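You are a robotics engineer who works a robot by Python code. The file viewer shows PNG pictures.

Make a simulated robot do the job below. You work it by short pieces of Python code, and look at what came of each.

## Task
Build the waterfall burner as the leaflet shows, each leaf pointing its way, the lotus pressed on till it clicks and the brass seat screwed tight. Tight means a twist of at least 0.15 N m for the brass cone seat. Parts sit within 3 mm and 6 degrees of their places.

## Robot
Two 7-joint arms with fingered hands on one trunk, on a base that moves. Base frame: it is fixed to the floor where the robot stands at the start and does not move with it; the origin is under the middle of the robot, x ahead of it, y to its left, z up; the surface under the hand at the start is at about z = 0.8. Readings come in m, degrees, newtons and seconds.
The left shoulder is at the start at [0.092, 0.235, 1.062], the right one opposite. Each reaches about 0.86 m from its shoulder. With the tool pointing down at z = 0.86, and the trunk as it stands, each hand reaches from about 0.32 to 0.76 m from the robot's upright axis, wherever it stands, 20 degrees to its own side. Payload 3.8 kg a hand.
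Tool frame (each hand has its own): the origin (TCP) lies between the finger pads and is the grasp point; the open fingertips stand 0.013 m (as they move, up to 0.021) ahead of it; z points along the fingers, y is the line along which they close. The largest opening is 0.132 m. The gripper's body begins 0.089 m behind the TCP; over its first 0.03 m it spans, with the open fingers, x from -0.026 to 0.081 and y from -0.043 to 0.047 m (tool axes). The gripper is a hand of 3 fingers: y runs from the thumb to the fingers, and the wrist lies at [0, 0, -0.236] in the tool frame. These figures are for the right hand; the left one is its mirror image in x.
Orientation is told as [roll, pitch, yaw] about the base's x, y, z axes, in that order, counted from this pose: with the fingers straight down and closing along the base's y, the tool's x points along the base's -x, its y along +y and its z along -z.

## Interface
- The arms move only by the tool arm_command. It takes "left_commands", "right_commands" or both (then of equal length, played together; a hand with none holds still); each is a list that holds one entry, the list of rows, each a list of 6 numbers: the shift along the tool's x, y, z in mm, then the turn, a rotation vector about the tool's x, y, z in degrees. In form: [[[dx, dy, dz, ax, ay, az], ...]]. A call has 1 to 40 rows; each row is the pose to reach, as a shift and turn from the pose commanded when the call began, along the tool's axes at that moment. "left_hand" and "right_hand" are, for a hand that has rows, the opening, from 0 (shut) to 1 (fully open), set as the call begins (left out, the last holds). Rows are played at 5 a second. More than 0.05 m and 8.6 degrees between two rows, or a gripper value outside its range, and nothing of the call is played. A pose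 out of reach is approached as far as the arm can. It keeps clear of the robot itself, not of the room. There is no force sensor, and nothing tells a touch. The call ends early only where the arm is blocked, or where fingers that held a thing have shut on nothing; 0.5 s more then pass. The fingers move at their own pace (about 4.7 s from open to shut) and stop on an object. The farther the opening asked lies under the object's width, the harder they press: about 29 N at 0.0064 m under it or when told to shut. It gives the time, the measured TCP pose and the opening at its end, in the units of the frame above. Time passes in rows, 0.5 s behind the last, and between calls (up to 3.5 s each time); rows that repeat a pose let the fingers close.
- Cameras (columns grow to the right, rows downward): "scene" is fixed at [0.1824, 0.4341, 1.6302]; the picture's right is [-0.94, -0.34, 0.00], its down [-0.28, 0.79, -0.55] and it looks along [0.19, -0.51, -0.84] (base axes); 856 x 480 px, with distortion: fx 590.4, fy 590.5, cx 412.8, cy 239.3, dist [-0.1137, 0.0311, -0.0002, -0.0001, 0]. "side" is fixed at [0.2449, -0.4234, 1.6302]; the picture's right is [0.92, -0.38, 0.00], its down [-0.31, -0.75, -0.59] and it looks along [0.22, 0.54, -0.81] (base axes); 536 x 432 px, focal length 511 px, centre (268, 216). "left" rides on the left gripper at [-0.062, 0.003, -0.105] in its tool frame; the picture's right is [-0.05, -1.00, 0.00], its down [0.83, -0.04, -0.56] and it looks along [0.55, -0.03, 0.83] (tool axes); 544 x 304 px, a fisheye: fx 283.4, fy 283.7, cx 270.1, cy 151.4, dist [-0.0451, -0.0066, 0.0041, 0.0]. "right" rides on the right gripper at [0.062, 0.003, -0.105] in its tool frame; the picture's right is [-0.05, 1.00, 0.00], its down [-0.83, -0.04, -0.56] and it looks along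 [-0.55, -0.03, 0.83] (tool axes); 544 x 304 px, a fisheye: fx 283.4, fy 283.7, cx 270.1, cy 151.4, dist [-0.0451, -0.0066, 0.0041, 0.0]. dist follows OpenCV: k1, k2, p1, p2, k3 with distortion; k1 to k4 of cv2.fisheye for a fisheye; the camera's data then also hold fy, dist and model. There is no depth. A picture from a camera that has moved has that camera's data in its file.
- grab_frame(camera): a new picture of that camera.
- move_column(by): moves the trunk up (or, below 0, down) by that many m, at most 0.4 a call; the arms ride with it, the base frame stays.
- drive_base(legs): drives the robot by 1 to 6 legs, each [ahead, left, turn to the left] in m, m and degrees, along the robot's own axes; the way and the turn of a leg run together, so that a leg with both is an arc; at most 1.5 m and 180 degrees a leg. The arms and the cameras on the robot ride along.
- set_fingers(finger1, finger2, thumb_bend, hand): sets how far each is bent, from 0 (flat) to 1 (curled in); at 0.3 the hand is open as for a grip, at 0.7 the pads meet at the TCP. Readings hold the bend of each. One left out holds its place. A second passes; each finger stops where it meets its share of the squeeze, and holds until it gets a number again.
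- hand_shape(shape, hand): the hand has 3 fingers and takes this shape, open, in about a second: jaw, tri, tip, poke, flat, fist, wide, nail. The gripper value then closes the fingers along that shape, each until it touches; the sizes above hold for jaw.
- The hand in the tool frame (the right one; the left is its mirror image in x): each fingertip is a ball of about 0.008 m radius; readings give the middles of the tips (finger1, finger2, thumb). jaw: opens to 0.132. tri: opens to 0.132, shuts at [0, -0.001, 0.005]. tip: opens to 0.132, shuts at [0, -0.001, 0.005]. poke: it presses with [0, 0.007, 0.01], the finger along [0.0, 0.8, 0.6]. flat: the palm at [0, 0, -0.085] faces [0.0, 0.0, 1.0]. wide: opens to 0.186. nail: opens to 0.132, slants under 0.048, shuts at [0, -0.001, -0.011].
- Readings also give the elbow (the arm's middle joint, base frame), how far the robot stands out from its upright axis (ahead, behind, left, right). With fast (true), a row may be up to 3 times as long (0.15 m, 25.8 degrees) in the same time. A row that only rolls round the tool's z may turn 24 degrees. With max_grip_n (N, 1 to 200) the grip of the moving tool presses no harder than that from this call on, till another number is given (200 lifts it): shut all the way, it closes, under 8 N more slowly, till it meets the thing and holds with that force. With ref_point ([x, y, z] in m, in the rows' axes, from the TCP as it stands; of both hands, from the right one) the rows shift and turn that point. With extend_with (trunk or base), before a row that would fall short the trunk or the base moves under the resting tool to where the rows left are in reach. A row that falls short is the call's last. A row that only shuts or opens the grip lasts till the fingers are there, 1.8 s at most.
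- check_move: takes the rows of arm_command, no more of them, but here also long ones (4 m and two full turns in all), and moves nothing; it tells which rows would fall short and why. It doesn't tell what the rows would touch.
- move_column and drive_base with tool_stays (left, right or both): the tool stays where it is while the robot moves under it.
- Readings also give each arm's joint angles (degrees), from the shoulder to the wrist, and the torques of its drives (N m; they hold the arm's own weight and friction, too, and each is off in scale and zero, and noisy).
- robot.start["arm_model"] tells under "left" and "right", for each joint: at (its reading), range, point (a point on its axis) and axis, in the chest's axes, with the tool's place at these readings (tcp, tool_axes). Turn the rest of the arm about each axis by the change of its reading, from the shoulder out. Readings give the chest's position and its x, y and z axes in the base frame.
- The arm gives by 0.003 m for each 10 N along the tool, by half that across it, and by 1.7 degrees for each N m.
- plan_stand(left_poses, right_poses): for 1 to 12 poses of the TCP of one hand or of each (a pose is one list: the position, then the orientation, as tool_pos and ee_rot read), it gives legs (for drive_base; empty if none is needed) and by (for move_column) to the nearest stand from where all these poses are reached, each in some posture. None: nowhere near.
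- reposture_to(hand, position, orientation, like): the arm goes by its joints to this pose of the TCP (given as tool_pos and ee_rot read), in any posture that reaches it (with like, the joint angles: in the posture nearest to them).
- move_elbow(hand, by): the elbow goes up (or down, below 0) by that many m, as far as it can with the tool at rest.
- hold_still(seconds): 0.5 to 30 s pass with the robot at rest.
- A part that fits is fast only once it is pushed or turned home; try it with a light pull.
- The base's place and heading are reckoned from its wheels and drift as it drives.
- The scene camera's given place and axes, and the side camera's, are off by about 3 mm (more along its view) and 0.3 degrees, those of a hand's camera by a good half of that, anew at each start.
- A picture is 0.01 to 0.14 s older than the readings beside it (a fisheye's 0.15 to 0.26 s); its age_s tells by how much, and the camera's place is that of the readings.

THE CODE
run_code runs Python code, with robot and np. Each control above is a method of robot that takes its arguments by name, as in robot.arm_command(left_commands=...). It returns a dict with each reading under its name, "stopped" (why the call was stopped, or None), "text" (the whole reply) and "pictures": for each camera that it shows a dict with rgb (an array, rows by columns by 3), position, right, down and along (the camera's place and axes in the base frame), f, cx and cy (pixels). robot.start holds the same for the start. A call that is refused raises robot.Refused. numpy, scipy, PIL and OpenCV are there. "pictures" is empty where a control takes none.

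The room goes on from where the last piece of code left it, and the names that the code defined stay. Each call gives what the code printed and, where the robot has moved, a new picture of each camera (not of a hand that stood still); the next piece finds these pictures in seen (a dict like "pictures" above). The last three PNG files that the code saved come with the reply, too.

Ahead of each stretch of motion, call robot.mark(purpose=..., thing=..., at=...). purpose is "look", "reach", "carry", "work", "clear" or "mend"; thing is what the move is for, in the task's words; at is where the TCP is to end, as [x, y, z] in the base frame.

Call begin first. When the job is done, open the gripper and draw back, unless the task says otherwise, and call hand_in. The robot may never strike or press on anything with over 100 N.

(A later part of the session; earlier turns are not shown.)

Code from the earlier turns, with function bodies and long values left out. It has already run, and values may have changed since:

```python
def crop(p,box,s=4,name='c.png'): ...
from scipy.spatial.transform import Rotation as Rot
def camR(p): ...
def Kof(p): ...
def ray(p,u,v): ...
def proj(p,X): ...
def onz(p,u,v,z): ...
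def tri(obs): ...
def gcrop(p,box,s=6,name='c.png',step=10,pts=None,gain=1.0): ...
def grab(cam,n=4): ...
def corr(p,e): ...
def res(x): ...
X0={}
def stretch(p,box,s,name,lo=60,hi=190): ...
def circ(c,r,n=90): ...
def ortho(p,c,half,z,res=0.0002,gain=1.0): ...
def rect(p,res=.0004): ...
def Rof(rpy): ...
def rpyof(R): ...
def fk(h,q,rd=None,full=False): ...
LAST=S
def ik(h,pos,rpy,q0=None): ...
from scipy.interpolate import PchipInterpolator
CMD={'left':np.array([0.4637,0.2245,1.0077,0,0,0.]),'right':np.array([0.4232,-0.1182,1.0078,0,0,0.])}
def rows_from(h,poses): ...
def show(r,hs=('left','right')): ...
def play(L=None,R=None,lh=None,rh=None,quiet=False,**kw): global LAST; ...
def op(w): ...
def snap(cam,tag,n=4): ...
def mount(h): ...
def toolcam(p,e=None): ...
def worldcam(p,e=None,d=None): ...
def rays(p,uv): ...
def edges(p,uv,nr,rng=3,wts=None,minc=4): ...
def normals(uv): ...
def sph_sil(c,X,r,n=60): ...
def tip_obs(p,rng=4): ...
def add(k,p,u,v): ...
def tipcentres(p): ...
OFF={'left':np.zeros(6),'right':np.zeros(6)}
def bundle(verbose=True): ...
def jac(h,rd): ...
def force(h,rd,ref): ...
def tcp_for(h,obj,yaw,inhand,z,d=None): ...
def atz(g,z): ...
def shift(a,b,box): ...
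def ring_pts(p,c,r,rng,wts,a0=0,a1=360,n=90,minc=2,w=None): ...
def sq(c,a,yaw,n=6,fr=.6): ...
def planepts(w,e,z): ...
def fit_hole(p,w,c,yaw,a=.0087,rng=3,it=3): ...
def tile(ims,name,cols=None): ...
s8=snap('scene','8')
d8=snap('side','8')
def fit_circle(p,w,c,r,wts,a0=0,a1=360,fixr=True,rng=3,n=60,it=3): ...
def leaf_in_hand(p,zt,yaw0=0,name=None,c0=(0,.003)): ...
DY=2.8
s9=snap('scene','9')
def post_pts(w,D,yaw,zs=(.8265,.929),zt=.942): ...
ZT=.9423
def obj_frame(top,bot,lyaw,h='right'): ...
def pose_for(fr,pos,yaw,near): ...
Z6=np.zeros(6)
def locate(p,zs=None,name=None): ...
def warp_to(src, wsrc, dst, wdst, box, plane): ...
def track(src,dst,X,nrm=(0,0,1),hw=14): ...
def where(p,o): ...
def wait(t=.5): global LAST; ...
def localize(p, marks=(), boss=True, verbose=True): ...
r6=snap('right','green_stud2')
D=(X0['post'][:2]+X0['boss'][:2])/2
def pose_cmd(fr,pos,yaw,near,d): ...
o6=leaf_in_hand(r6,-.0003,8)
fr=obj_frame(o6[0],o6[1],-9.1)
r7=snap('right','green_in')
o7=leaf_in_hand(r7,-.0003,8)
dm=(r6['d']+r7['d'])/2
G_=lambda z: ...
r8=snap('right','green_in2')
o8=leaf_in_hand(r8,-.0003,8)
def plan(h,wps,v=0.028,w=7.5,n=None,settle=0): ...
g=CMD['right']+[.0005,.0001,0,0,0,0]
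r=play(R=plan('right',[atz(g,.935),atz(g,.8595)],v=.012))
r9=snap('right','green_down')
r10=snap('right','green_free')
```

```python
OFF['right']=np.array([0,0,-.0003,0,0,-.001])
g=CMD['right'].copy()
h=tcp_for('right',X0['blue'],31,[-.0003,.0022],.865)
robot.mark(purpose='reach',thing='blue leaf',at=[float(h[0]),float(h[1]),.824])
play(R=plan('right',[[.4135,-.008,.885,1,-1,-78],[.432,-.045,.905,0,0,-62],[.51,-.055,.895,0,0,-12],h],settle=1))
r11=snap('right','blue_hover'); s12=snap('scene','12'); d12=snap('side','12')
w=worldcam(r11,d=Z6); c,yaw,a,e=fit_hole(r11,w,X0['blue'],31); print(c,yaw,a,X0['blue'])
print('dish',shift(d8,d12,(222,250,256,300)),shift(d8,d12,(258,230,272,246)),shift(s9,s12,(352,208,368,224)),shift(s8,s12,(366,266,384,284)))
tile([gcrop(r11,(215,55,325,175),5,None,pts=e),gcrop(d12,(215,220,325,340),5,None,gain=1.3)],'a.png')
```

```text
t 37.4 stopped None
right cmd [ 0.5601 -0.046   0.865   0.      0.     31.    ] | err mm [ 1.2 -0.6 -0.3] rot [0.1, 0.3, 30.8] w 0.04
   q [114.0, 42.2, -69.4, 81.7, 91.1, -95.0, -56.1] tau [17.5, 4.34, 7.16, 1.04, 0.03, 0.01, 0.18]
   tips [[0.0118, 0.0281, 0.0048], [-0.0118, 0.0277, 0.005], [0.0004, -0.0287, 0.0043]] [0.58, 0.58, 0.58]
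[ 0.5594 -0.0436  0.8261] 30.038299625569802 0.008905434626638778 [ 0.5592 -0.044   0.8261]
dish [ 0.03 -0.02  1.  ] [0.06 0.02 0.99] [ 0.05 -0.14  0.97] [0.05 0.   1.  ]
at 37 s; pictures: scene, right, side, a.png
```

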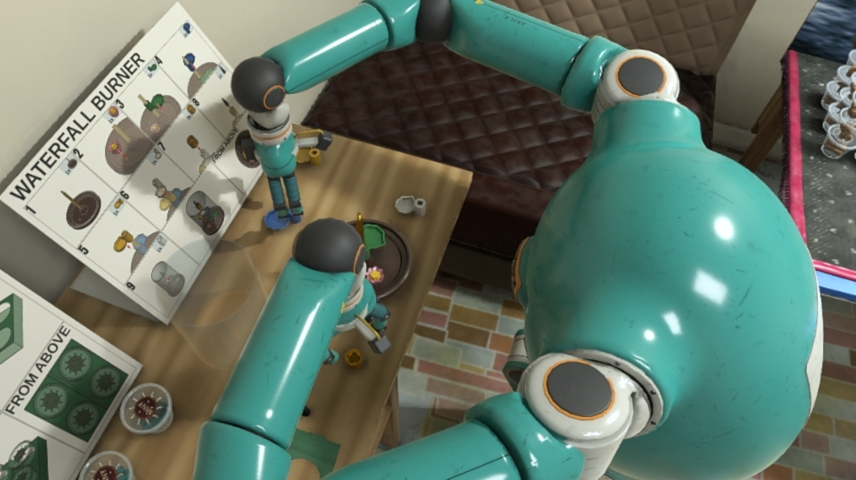

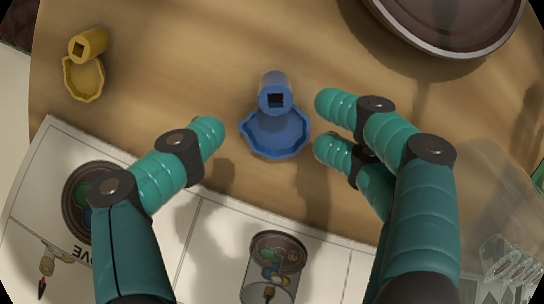

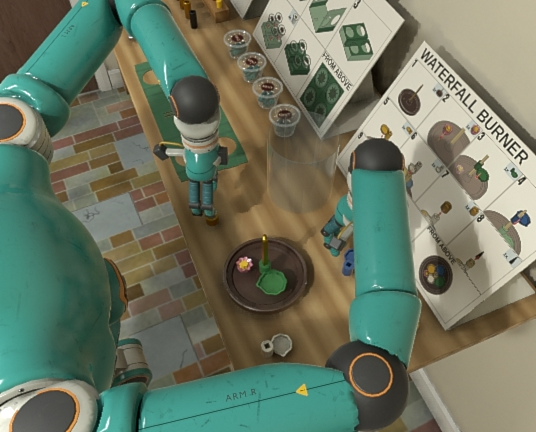

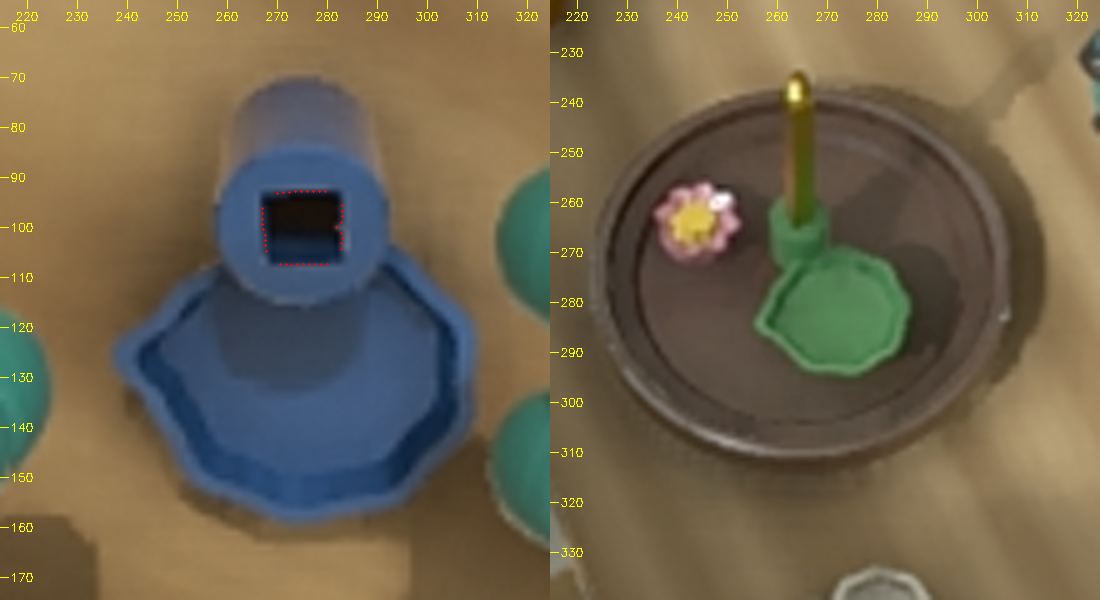

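```python
def pick_leaf(name,c,yaw):
    g=tcp_for('right',c,yaw,[-.0004,.0022],.8245,Z6)
    play(R=plan('right',[g],v=.016),rh=op(.032),quiet=True)
    play(R=[g]*2,rh=0,max_grip_n=12)
    p=snap('right',name+'_grip'); z=g[2]-.0003-.826
    return p,z,leaf_in_hand(p,z,0,c0=(-.0004,.0022))
r12,zt,o=pick_leaf('blue',c,30)
assert abs(o[0][1]-.0022)<.0012 and abs(o[2])<5
h=tcp_for('right',D,DY-o[2],(o[0]+o[1])/2,.9475+o[1][2],Z6)
robot.mark(purpose='carry',thing='blue leaf',at=[float(h[0]),float(h[1]),.879])
g=CMD['right'].copy()
play(R=plan('right',[g+[-.004,.001,.04,0,0,-2],[.485,-.018,.962,0,0,12],h],settle=1))
r13=snap('right','blue_over'); o13=leaf_in_hand(r13,zt,0,c0=(-.0004,.0022))
tile([o[3],o13[3]],'a.png')
w=worldcam(r13,d=Z6)
gcrop(r13,(200,0,340,130),7,'b.png',pts=np.vstack([post_pts(w,D,DY,zs=np.linspace(.8535,.93,8)),proj(w,circ([*D,.812],.016,30)),proj(w,circ([*D,.8535],.0098,30))]),gain=1.4)
```

```text
t 40.4 stopped None
right cmd [ 0.5602 -0.0457  0.8245  0.      0.     30.    ] | err mm [0.7 0.1 0.4] rot [-0.2, -0.2, 30.2] w 0.0101
   q [110.8, 41.7, -71.7, 82.5, 88.4, -90.7, -55.2] tau [17.61, 3.83, 6.99, 0.87, 0.04, -0.06, 0.13]
   tips [[0.0127, 0.0134, 0.0049], [-0.0125, 0.0123, 0.0047], [0.0, -0.0133, 0.0038]] [0.67, 0.67, 0.67]
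blue_grip top [ 0.0677  1.7542 -1.8   ] hole 8.72 leaf-hand yaw 4.45 bottom [ 0.1824  1.2324 24.2   ]
t 43.1 stopped None
right cmd [ 0.4134 -0.0009  0.9717  0.      0.     -1.6549] | err mm [ 2.1 -1.  -1. ] rot [-0.3, 0.1, -1.6] w 0.01
   q [125.4, 43.5, -64.6, 105.6, 106.0, -100.5, 4.2] tau [15.52, 3.17, 7.01, -0.72, 0.11, -0.08, 0.06]
   tips [[0.0127, 0.0134, 0.0049], [-0.0125, 0.0123, 0.0047], [0.0, -0.0133, 0.0038]] [0.67, 0.67, 0.67]
blue_over top [ 0.0688  1.8338 -1.8   ] hole 8.7 leaf-hand yaw 5.18 bottom [ 0.4393  1.2539 24.2   ]
at 43 s; pictures: scene, right, side, a.png, b.png
```

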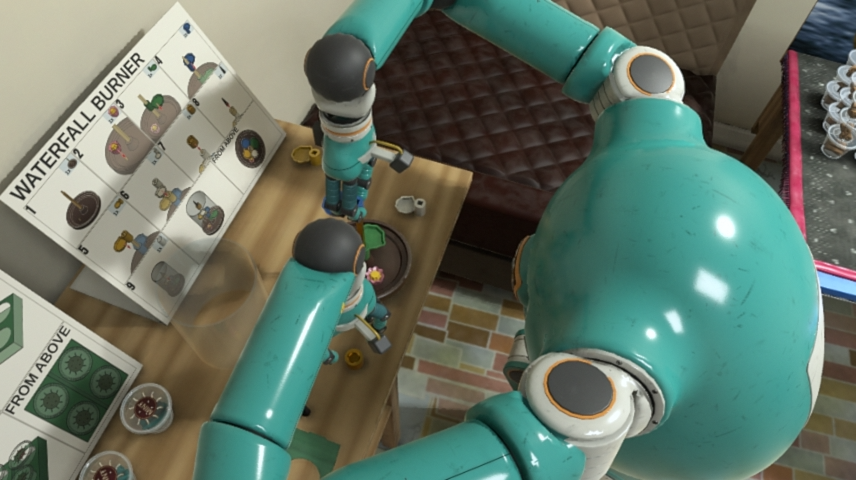

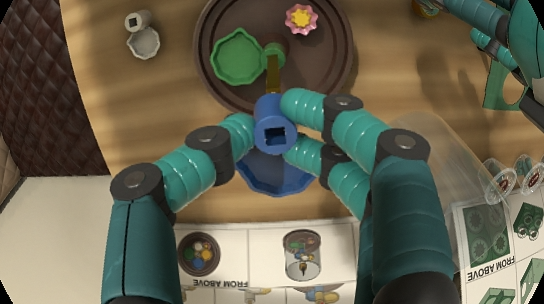

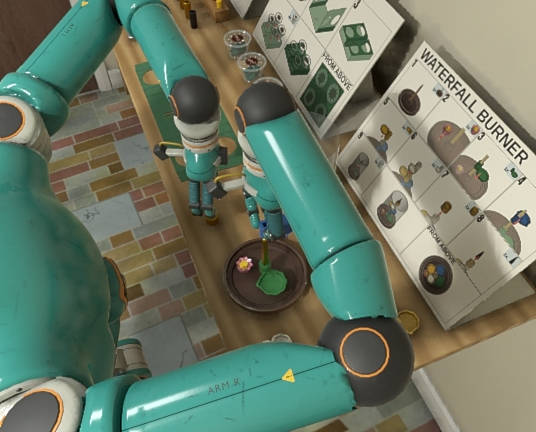

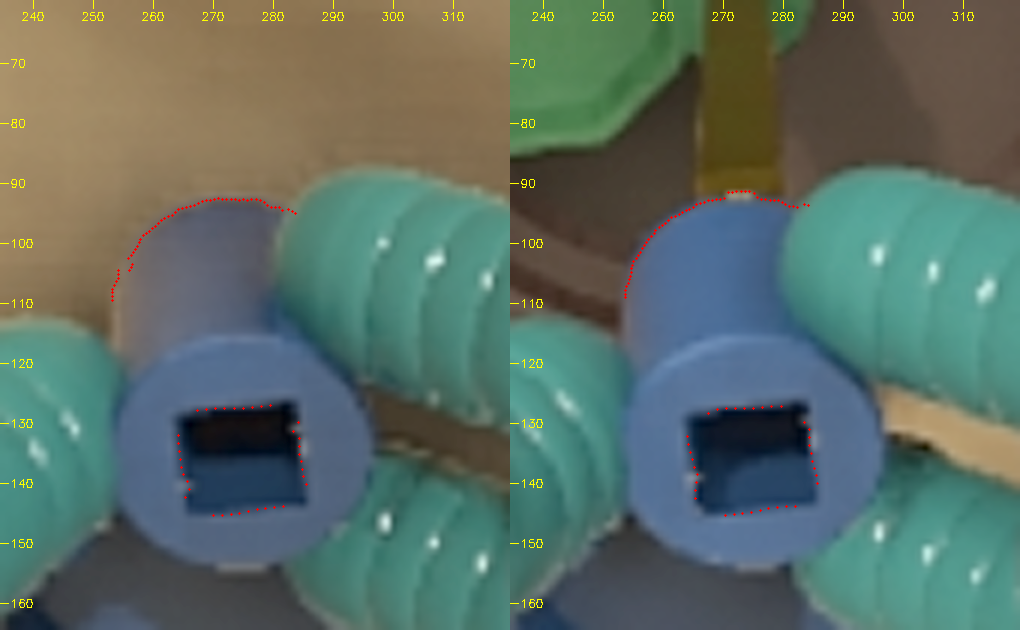

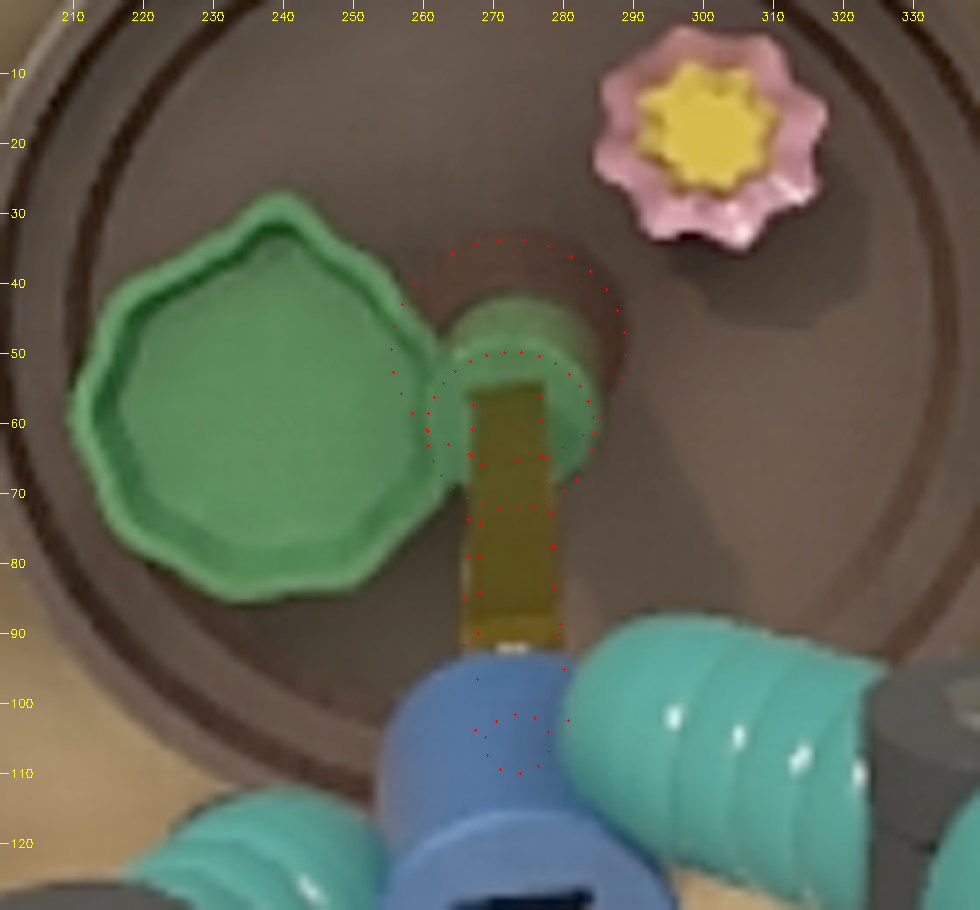

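```python
localize(r10,['white','fa'])
w=worldcam(r10); o_,d_=ray(w,287.5,276.3); n=np.array([-np.sin(np.radians(DY)),np.cos(np.radians(DY)),0]); X=o_+d_*((np.r_[D,0]+n*.00385-o_)@n)/(d_@n); print('shoulder',X)
o_,d_=ray(w,287,290); X=o_+d_*((np.r_[D,0]+n*.0025-o_)@n)/(d_@n); print('taper top',X)
o_,d_=ray(w,275,113.7); X=o_+d_*((np.r_[D,0]+n*.0098-o_)@n)/(d_@n); print('green top',X)
o_,d_=ray(w,274,88.4); X=o_+d_*((np.r_[D,0]+n*.0098-o_)@n)/(d_@n); print('green bottom',X)
localize(r13,['white','fa'])
print(where(r13,o13))
print((onz(worldcam(r13),272.7,87.6,.929)[:2]+.00385*np.array([np.cos(np.radians(DY)),np.sin(np.radians(DY))])-D)*1000)
print('lotus top',tri([(worldcam(r10),220.6,52.3),(worldcam(r13),300.3,18.0),(worldcam(r8),237.3,24.5)]))
gcrop(r13,(240,30,310,110),10,'b.png',pts=np.vstack([post_pts(worldcam(r13),D,DY,zs=np.linspace(.8535,.929,8)),proj(worldcam(r13),circ([*D,.812],.016,30))]),gain=1.4)
```

```text
green_free d [ 0.34  0.04 -0.06] [-0.02  0.1   0.12] res [ 0.  -0.3  0.4  1.8 -0.4 -0.7]
shoulder [0.4129 0.0045 0.9305]
taper top [0.4129 0.0031 0.9339]
green top [0.4115 0.0103 0.8569]
green bottom [0.4122 0.0104 0.828 ]
blue_over d [ 2.04 -0.56 -0.57] [-0.07 -0.05  0.03] res [ 0.3  0.2 -1.6  1.   0.1 -1.1]
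[array([  1.7398,  -0.8257, 946.9243]), array([  2.1056,  -0.224 , 972.9239])]
[ 0.2902 -0.2994]
lotus top (array([0.383 , 0.0268, 0.8301]), [array([0.7, 0.3]), array([ 0.1, -0.2]), array([-0.3, -0.1])])
at 43 s; pictures: b.png
```

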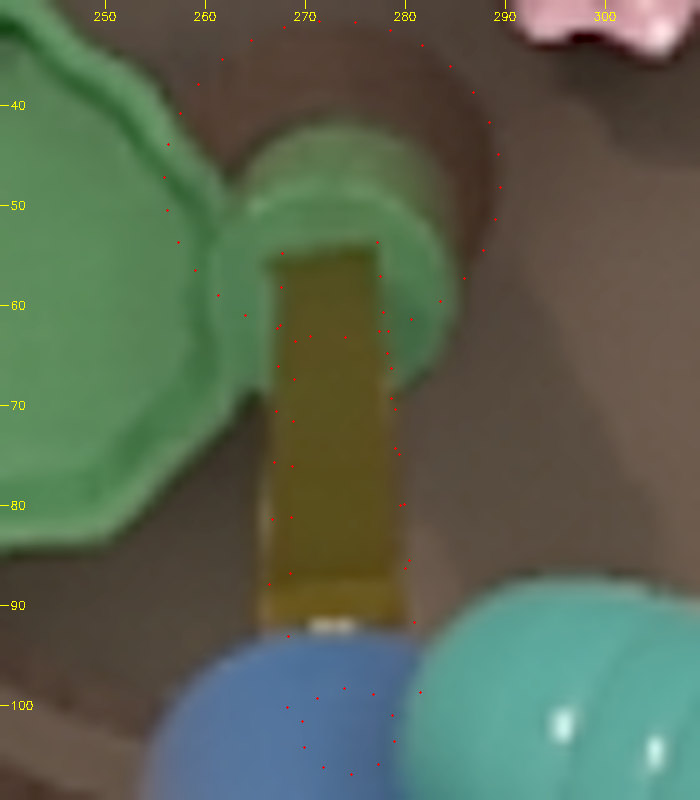

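```python
def half_frame(o,k=.5):
    top=o[1]+(o[0]-o[1])*np.array([k,k,1]); return obj_frame(top,o[1],o[2])
fr=half_frame((o13[0],o13[1],4.8))
dm=np.array([.0009,-.0003,-.0005,0,0,0])
G_=lambda z: pose_cmd(fr,[D[0],D[1]-.0002,z],DY,0,dm)
r=play(R=[G_(z) for z in (.9465,.944,.9405,.937,.934,.9315,.929,.926,.923,.921,.9205)])
print(force('right',r,r13['rd']))
r14=snap('right','blue_in'); localize(r14,['white','fa']); o14=leaf_in_hand(r14,zt,-4,c0=(-.0004,.0022)); print(where(r14,o14))
gcrop(r14,(225,25,325,165),7,'a.png',gain=1.4)
```

```text
t 45.6 stopped None
right cmd [ 0.4126 -0.0008  0.9452  0.6388 -0.4083 -1.9999] | err mm [ 0.4  0.8 -0.3] rot [0.9, -0.3, -1.9] w 0.0102
   q [122.5, 44.0, -65.4, 108.7, 103.0, -97.7, 5.6] tau [14.62, 2.97, 6.8, -0.14, 0.07, 0.04, 0.1]
   tips [[0.0127, 0.0134, 0.0049], [-0.0125, 0.0123, 0.0047], [0.0, -0.0133, 0.0038]] [0.67, 0.67, 0.67]
(array([ 0.1,  0.5, -2. ]), array([-0.9 , -0.2 , -0.21,  0.58, -0.04,  0.12,  0.04]))
blue_in d [ 0.22  0.45 -0.22] [0.02 0.05 0.06] res [ 0.5 -0.  -1.9  0.5  0.3 -0.8]
blue_in top [ 0.095   1.7891 -1.8   ] hole 8.69 leaf-hand yaw 5.92 bottom [ 0.2369  1.0523 24.2   ]
[array([ -0.5098,   0.3474, 920.7838]), array([ -0.5173,   0.7862, 946.791 ])]
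at 46 s; pictures: scene, right, side, a.png
```

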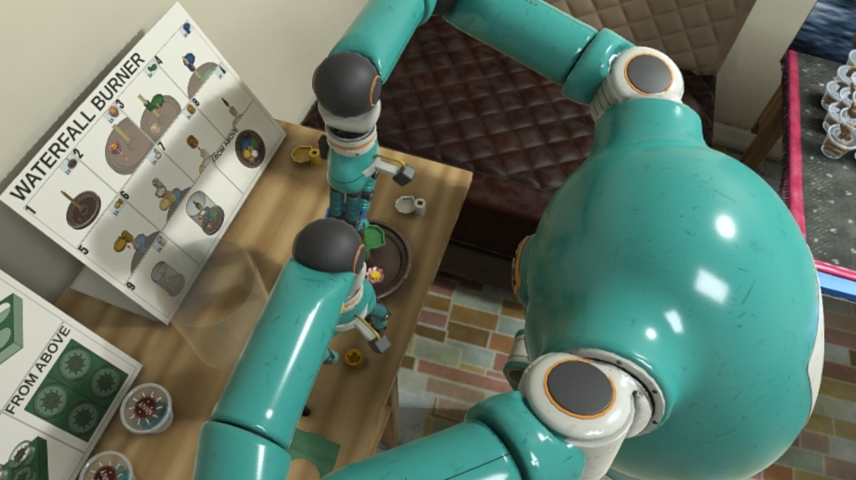

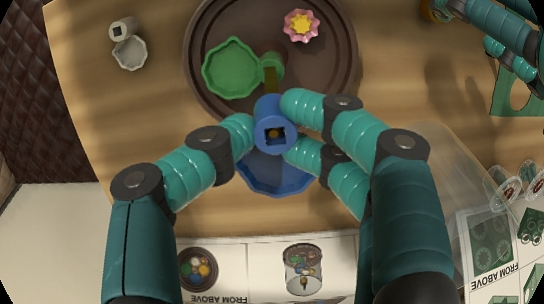

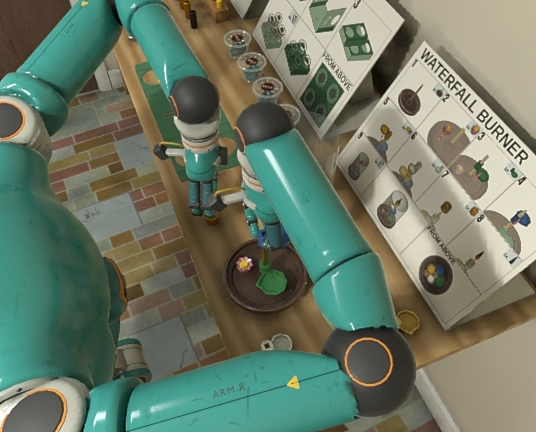

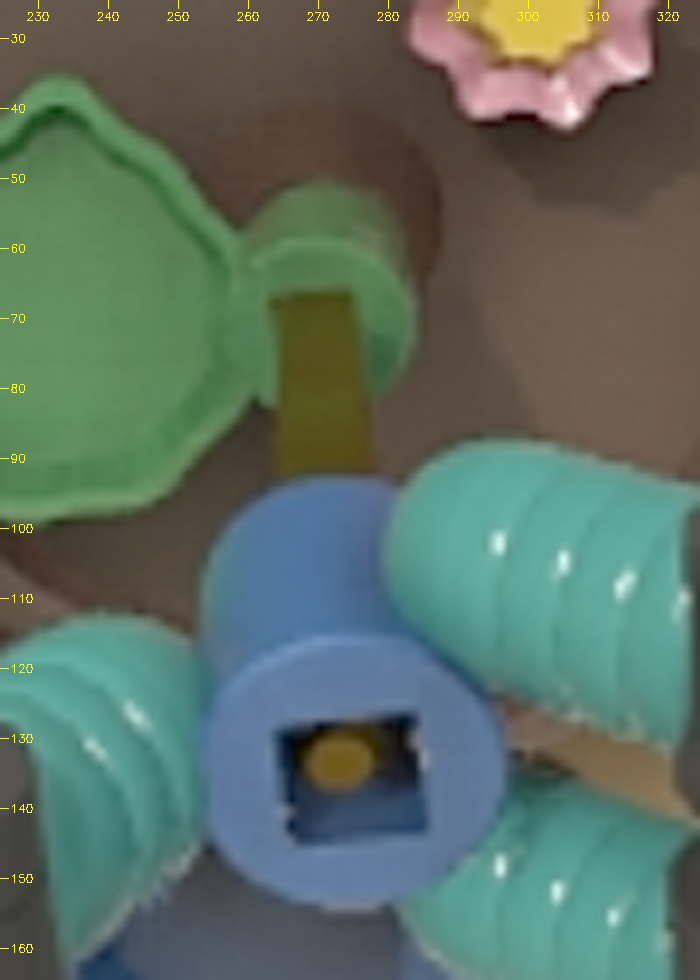

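```python
g=CMD['right']+[.0004,-.0005,0,0,0,0]
r=play(R=plan('right',[atz(g,.935),atz(g,.878)],v=.012))
print(force('right',r,r13['rd']))
r15=snap('right','blue_down')
robot.mark(purpose='clear',thing='blue leaf',at=[float(v) for v in CMD['right'][:3]])
play(R=[CMD['right']]*1,rh=op(.04),quiet=True)
r16=snap('right','blue_free'); print(shift(r15,r16,(258,112,284,135)),LAST['right_width'])
assert LAST['right_width']>.03
h=tcp_for('right',X0['yellow'],-5,[-.0001,.0019],.865,Z6)
robot.mark(purpose='reach',thing='yellow leaf',at=[float(h[0]),float(h[1]),.8245])
play(R=plan('right',[[.423,-.0015,.90,0,0,-2],[.465,-.018,.912,0,0,-2.5],[.545,-.12,.895,0,0,-4],h],settle=1))
r17=snap('right','yellow_hover'); s13=snap('scene','13'); d13=snap('side','13')
w=worldcam(r17,d=Z6); c,yaw,a,e=fit_hole(r17,w,X0['yellow'],-5); print(c,yaw,a,X0['yellow'])
def dishcheck(s,d): print('dish',shift(d8,d,(222,250,256,300)),shift(d8,d,(258,230,272,242)),shift(s9,s,(352,208,368,222)),shift(s8,s,(366,266,384,284)))
dishcheck(s13,d13)
tile([gcrop(r16,(215,45,325,185),5,None,gain=1.2),gcrop(r17,(215,55,325,175),5,None,pts=e),gcrop(d13,(215,220,325,340),5,None,gain=1.3)],'a.png')
```

```text
t 47.6 stopped None
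right cmd [ 0.413  -0.0013  0.878   0.6388 -0.4083 -1.9999] | err mm [ 1.  -0.3  3. ] rot [1.0, -0.3, -1.9] w 0.0103
   q [117.8, 43.7, -70.5, 111.7, 96.5, -92.1, 6.3] tau [13.28, 3.22, 5.35, 0.78, -0.07, 0.17, 0.09]
   tips [[0.0127, 0.0134, 0.0049], [-0.0125, 0.0123, 0.0047], [0.0, -0.0133, 0.0038]] [0.67, 0.67, 0.67]
(array([ 0.5,  1.1, -6.5]), array([-2.24,  0.05, -1.66,  1.5 , -0.18,  0.25,  0.03]))
[0.6  4.24 0.96] 0.0395
t 52.2 stopped None
right cmd [ 0.5796 -0.1747  0.865   0.      0.     -5.    ] | err mm [ 0.9  0.3 -0.8] rot [-0.1, 0.0, -5.2] w 0.0395
   q [110.6, 59.1, -69.8, 86.2, 93.3, -93.3, -32.6] tau [15.97, 5.04, 7.52, 0.84, 0.06, -0.02, 0.06]
   tips [[0.0109, 0.0273, 0.0057], [-0.0123, 0.0284, 0.0046], [0.0004, -0.0291, 0.0039]] [0.58, 0.58, 0.58]
[ 0.5796 -0.1729  0.8261] -5.012635637819614 0.008727476251656159 [ 0.5799 -0.1728  0.8261]
dish [ 0.01 -0.06  1.  ] [0.03 0.   0.99] [ 0.03 -0.14  0.86] [0.04 0.04 1.  ]
at 52 s; pictures: scene, right, side, a.png
```

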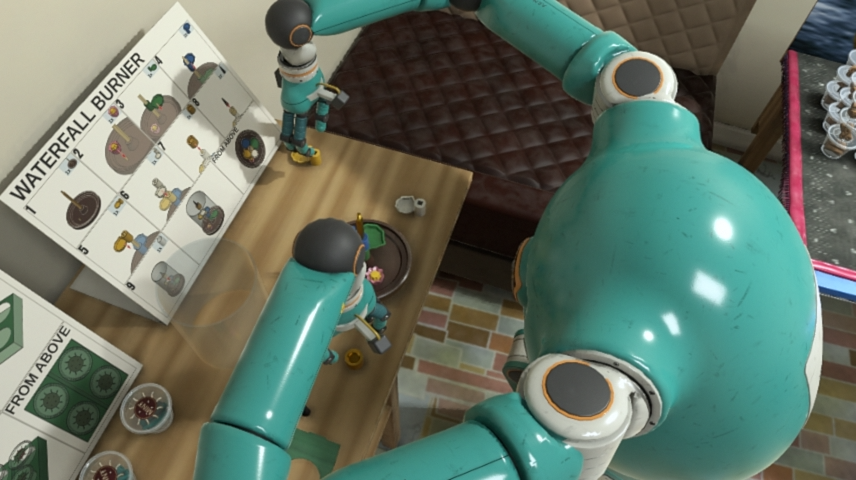

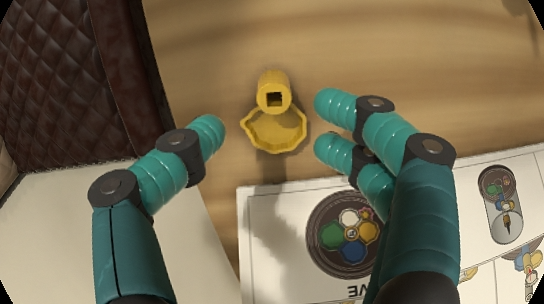

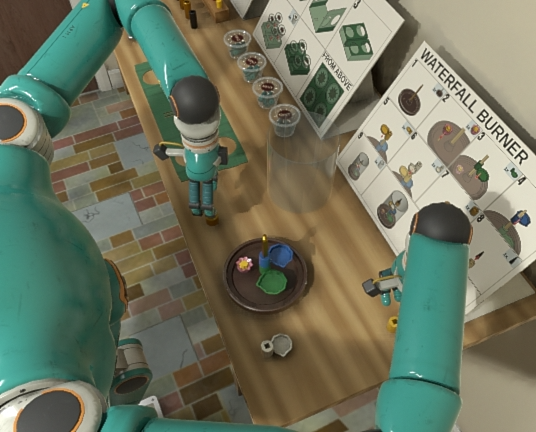

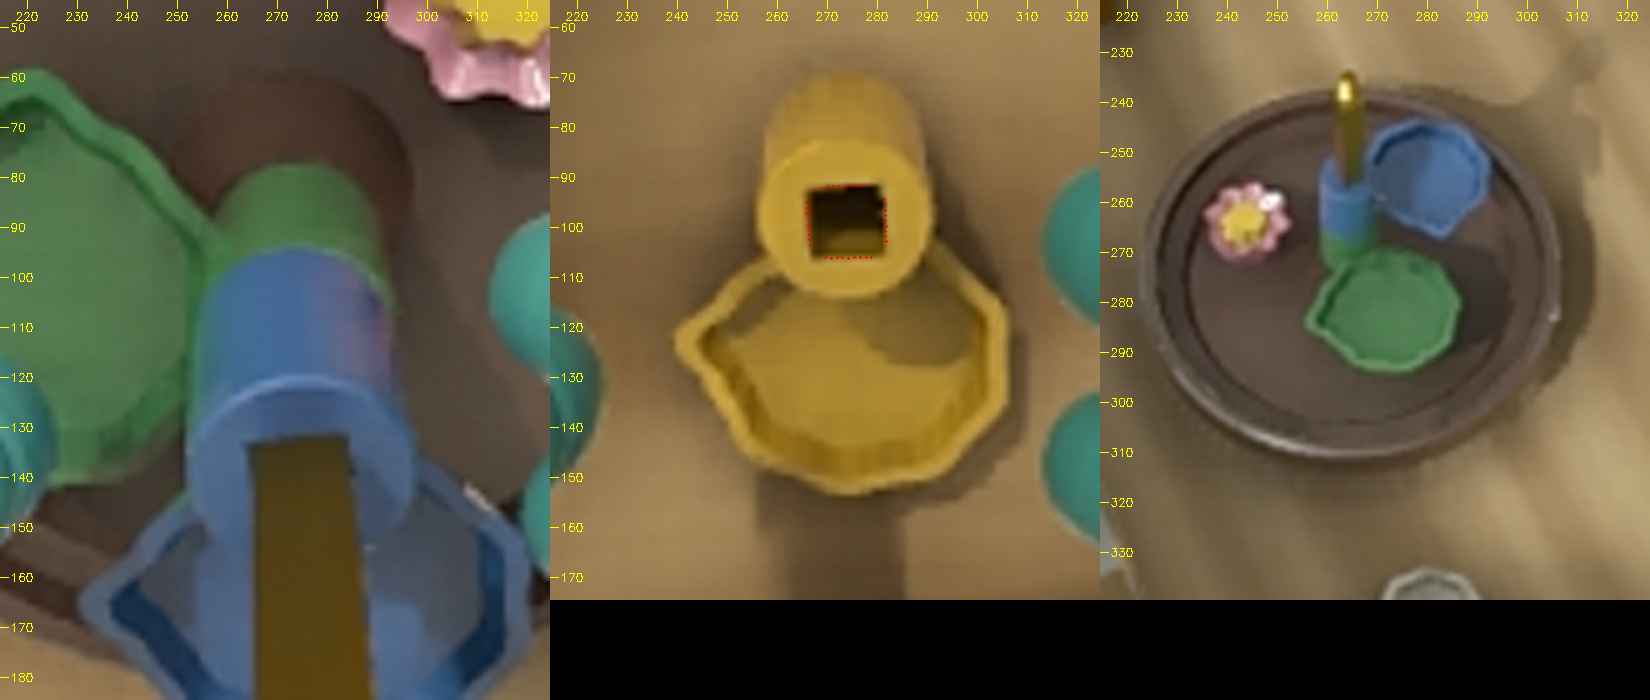

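```python
r18,zt,o=pick_leaf('yellow',c,-5)
assert abs(o[0][1]-.0022)<.0012 and abs(o[2])<9
h=tcp_for('right',D,DY+90-o[2],(o[0]+o[1])/2,.9478+o[1][2],np.array([.0004,-.0002,0]))
robot.mark(purpose='carry',thing='yellow leaf',at=[float(h[0]),float(h[1]),.9065])
g=CMD['right'].copy()
play(R=plan('right',[g+[-.004,.004,.04,0,0,4],[.475,-.06,.965,0,0,60],h],settle=1))
r19=snap('right','yellow_over'); o19=leaf_in_hand(r19,zt,-o[2],c0=(-.0004,.0022))
localize(r19,[]); print(where(r19,o19))
tile([o[3],o19[3]],'a.png')
w=worldcam(r19)
gcrop(r19,(200,0,340,130),7,'b.png',pts=np.vstack([post_pts(w,D,DY,zs=np.linspace(.882,.9305,6)),proj(w,circ([*D,.812],.016,30)),proj(w,circ([*D,.882],.0098,30))]),gain=1.4)
```

```text
t 55.3 stopped None
right cmd [ 0.579  -0.1751  0.8245  0.      0.     -5.    ] | err mm [-0.7 -0.6 -0.9] rot [-0.1, 0.0, -5.1] w 0.0106
   q [107.1, 58.4, -71.8, 86.8, 91.0, -88.9, -32.4] tau [16.43, 4.99, 7.61, 0.98, -0.03, -0.06, 0.07]
   tips [[0.0122, 0.0132, 0.0053], [-0.0119, 0.0135, 0.0056], [-0.0007, -0.0129, 0.0032]] [0.67, 0.66, 0.67]
yellow_grip top [-0.4321  2.4492 -1.8   ] hole 8.67 leaf-hand yaw 2.28 bottom [-0.4384  1.5467 24.2   ]
t 59.1 stopped None
right cmd [ 0.4149  0.0004  0.972   0.      0.     90.5196] | err mm [-0.1  0.5  0.2] rot [0.2, -0.3, 90.3] w 0.0112
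   q [125.9, 43.6, -63.7, 105.6, 106.3, -100.7, -87.5] tau [14.79, 3.66, 7.21, -0.39, 0.02, 0.04, 0.13]
   tips [[0.0122, 0.0132, 0.0053], [-0.0119, 0.0135, 0.0056], [-0.0007, -0.0129, 0.0032]] [0.67, 0.67, 0.67]
yellow_over top [-0.4748  2.3848 -1.8   ] hole 8.56 leaf-hand yaw 0.85 bottom [-0.1627  1.5631 24.2   ]
yellow_over d [-0.22 -0.32 -0.43] [-0.21 -0.03 -0.07] res [-0.  -0.4]
[array([ -0.174 ,  -0.4725, 947.3653]), array([ -1.0109,  -0.07  , 973.3636])]
at 59 s; pictures: scene, right, side, a.png, b.png
```

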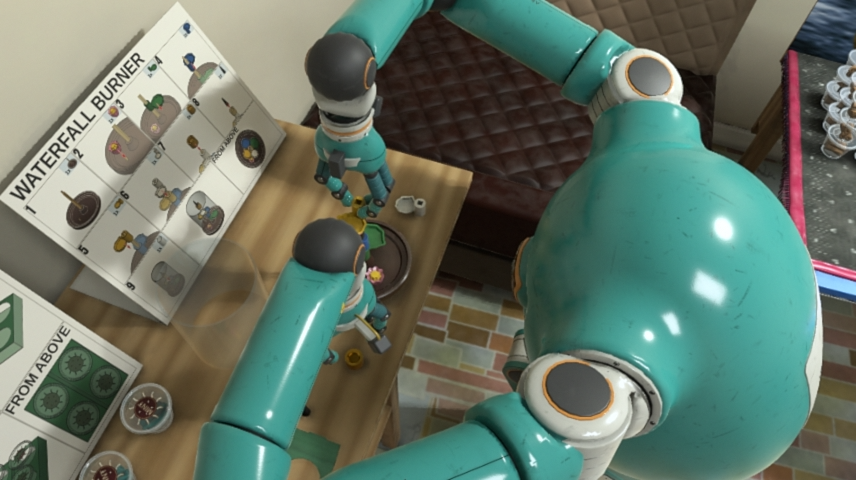

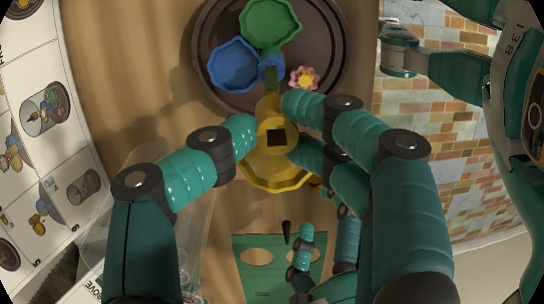

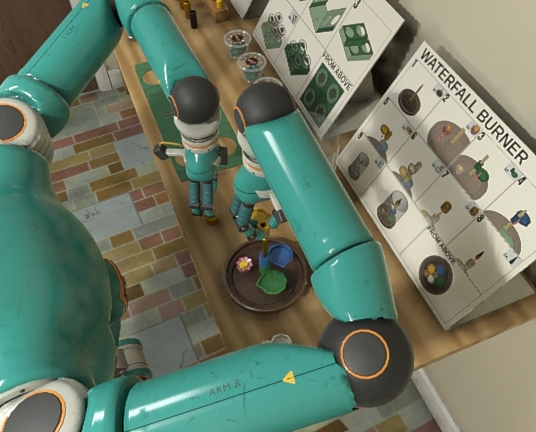

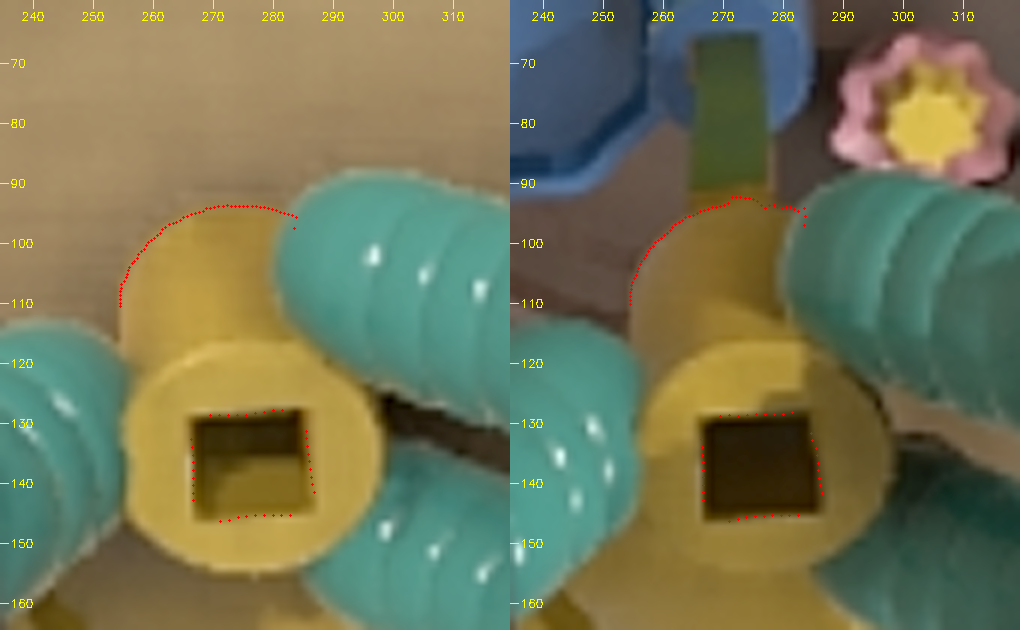

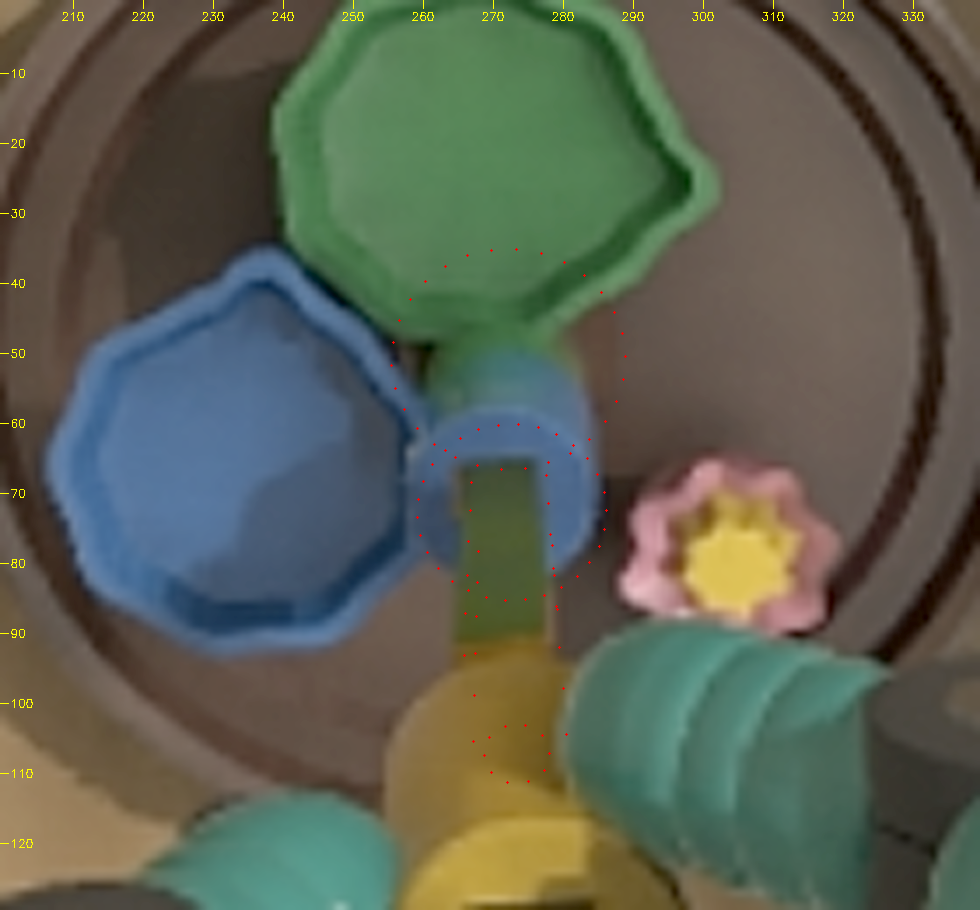

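```python
ZS=.9303
def post_from_edge(p,u,v,z,leafdir,half=.00385):
    return (onz(worldcam(p,d=np.array([0,0,-.0003,0,0,0])),u,v,z)[:2]+half*np.array([np.cos(np.radians(leafdir)),np.sin(np.radians(leafdir))])-D)*1000
print(post_from_edge(r19,271.3,90.8,ZS,DY+90),post_from_edge(r19,270.5,64.8,.882,DY+90,.004),'blue case',post_from_edge(r13,272.7,87.6,ZS,DY))
zt=-.002
o19=leaf_in_hand(r18,zt,-2,c0=(-.0004,.0022))
e=-post_from_edge(r19,271.3,90.8,ZS,DY+90)/1000
dm=np.r_[(e+[.0004,-.0001])/2,-.0003,0,0,0]; print(dm)
fr=half_frame((o19[0],o19[1],1.8),.7)
G_=lambda z: pose_cmd(fr,[D[0],D[1],z],DY+90,90,dm)
r=play(R=[G_(z) for z in (.9465,.944,.9405,.937,.934,.9315,.929,.926,.923,.921,.9205)])
print(force('right',r,r19['rd']))
r20=snap('right','yellow_in'); o20=leaf_in_hand(r20,zt,-2,c0=(-.0004,.0022))
gcrop(r20,(225,25,325,165),7,'a.png',gain=1.4,pts=proj(toolcam(r20),o20[0]+[0,0,r20['cmd'][2]-.0003-zt-ZT]))
```

```text
[ 0.8571 -0.4979] [ 1.246  -1.5489] blue case [-2.1784  0.3431]
yellow_grip top [-0.3095  2.4576 -2.    ] hole 8.65 leaf-hand yaw 2.33 bottom [-0.3479  1.5652 24.    ]
[-0.0002  0.0002 -0.0003  0.      0.      0.    ]
t 61.4 stopped None
right cmd [ 0.4157  0.0001  0.9448  1.3763  0.0592 91.0005] | err mm [-0.1  0.3  0.4] rot [1.4, 0.2, 90.8] w 0.0113
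   q [123.5, 43.2, -65.9, 106.0, 104.6, -98.7, -88.6] tau [15.15, 3.59, 7.17, -0.25, 0.03, -0.06, 0.13]
   tips [[0.0122, 0.0132, 0.0053], [-0.0119, 0.0135, 0.0056], [-0.0007, -0.0129, 0.0032]] [0.67, 0.67, 0.67]
(array([-0.1, -0.4,  0.4]), array([ 0.36, -0.07, -0.04,  0.14,  0.01, -0.1 ,  0.  ]))
yellow_in top [-0.3482  2.0591 -2.    ] hole 8.62 leaf-hand yaw 2.77 bottom [-0.3203  1.3501 24.    ]
at 61 s; pictures: scene, right, side, a.png
```

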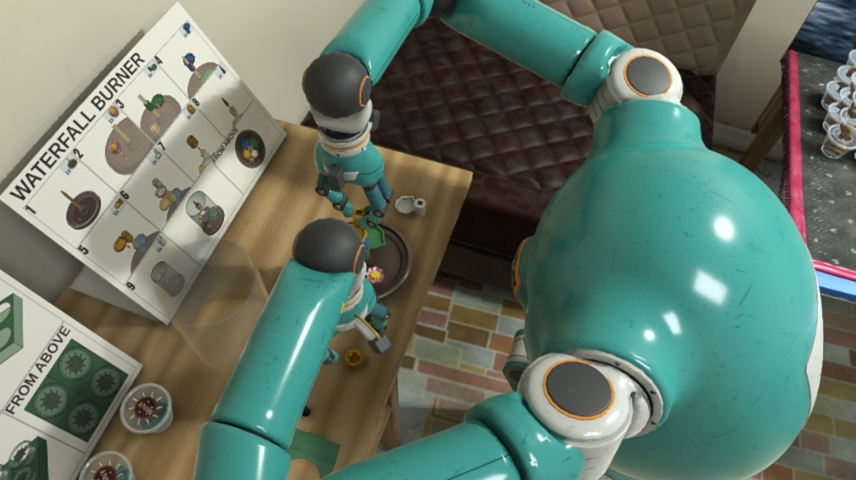

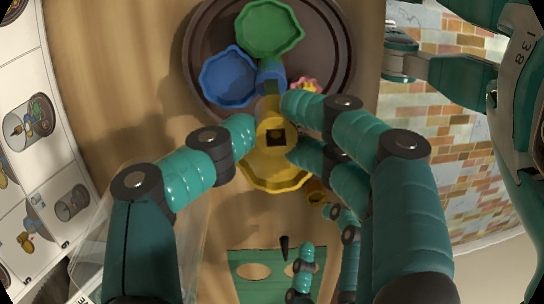

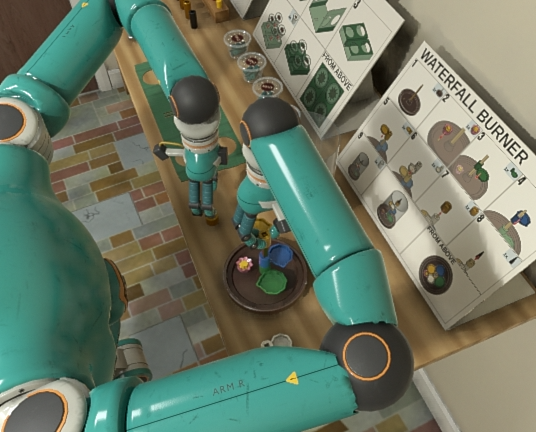

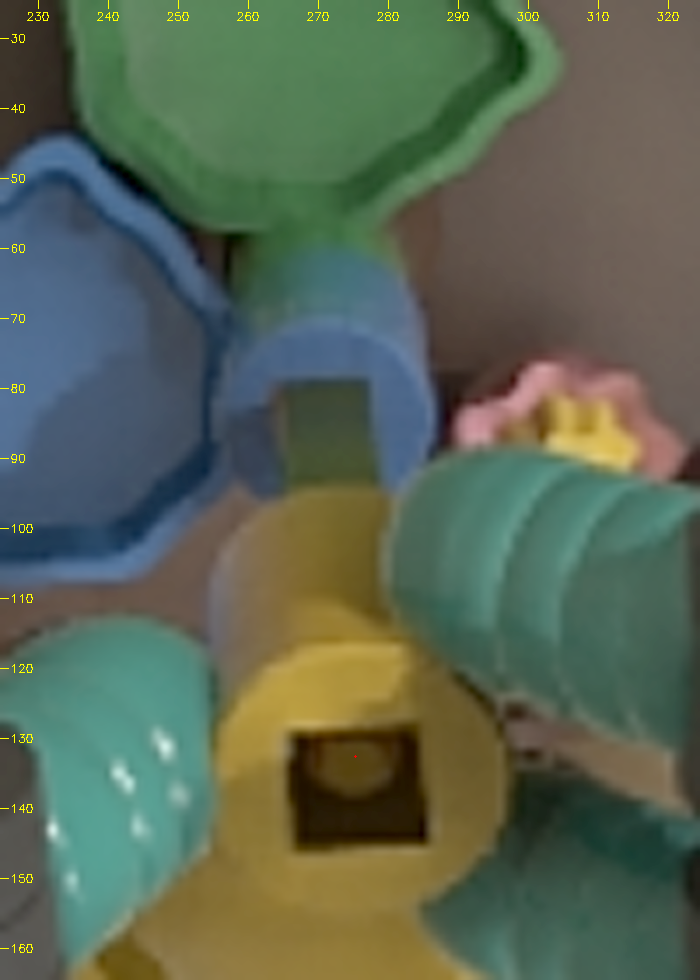

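```python
g=CMD['right']+[.0002,0,0,0,0,0]
r=play(R=plan('right',[atz(g,.906)],v=.012))
print(force('right',r,r19['rd']))
r21=snap('right','yellow_down')
robot.mark(purpose='clear',thing='yellow leaf',at=[float(v) for v in CMD['right'][:3]])
play(R=[CMD['right']]*1,rh=op(.04),quiet=True)
r22=snap('right','yellow_free'); print(shift(r21,r22,(258,112,284,135)),LAST['right_width'])
assert LAST['right_width']>.03
h=tcp_for('right',X0['white'],90,[-.0003,.0021],.865,Z6)
robot.mark(purpose='reach',thing='white leaf',at=[float(h[0]),float(h[1]),.8245])
play(R=plan('right',[[.415,-.012,.922,0.5,0,91],[.405,-.055,.922,0,0,90.5],[.375,-.115,.893,0,0,90],h],settle=1))
r23=snap('right','white_hover'); s14=snap('scene','14'); d14=snap('side','14')
w=worldcam(r23,d=Z6); c,yaw,a,e=fit_hole(r23,w,X0['white'],0); print(c,yaw,a,X0['white'])
dishcheck(s14,d14)
tile([gcrop(r22,(215,45,325,185),5,None,gain=1.2),gcrop(r23,(195,45,305,165),5,None,pts=e)],'a.png')
```

```text
t 62.9 stopped None
right cmd [ 0.4159  0.0001  0.906   1.3763  0.0592 91.0005] | err mm [-0.1  0.3  1.3] rot [1.4, 0.2, 90.8] w 0.0114
   q [119.6, 42.6, -67.9, 108.0, 100.3, -96.0, -88.0] tau [14.85, 3.5, 6.89, 0.63, -0.06, 0.01, 0.09]
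   tips [[0.0122, 0.0132, 0.0053], [-0.0119, 0.0135, 0.0056], [-0.0007, -0.0129, 0.0032]] [0.67, 0.67, 0.67]
(array([ 0.1, -0.1, -0.9]), array([ 0.06, -0.16, -0.32,  1.02, -0.08, -0.03, -0.04]))
[-0.1   1.4   0.81] 0.0399
t 66.4 stopped None
right cmd [ 0.3661 -0.1305  0.865   0.      0.     90.    ] | err mm [1.  0.4 0. ] rot [-0.2, -0.3, 89.7] w 0.0397
   q [108.0, 67.1, -65.2, 134.3, 97.4, -91.3, -87.6] tau [11.73, 3.62, 5.95, -0.48, 0.02, -0.02, 0.11]
   tips [[0.0116, 0.0282, 0.0048], [-0.0122, 0.0282, 0.0052], [0.0002, -0.0299, 0.0039]] [0.58, 0.58, 0.58]
[ 0.3642 -0.1305  0.8261] 0.37851649115523844 0.00857563216387371 [ 0.364  -0.1302  0.8261]
dish [-0.67 -0.38  0.29] [-5.02 -7.14  0.67] [ 0.02 -0.18  0.85] [0.06 0.02 1.  ]
at 66 s; pictures: scene, right, side, a.png
```

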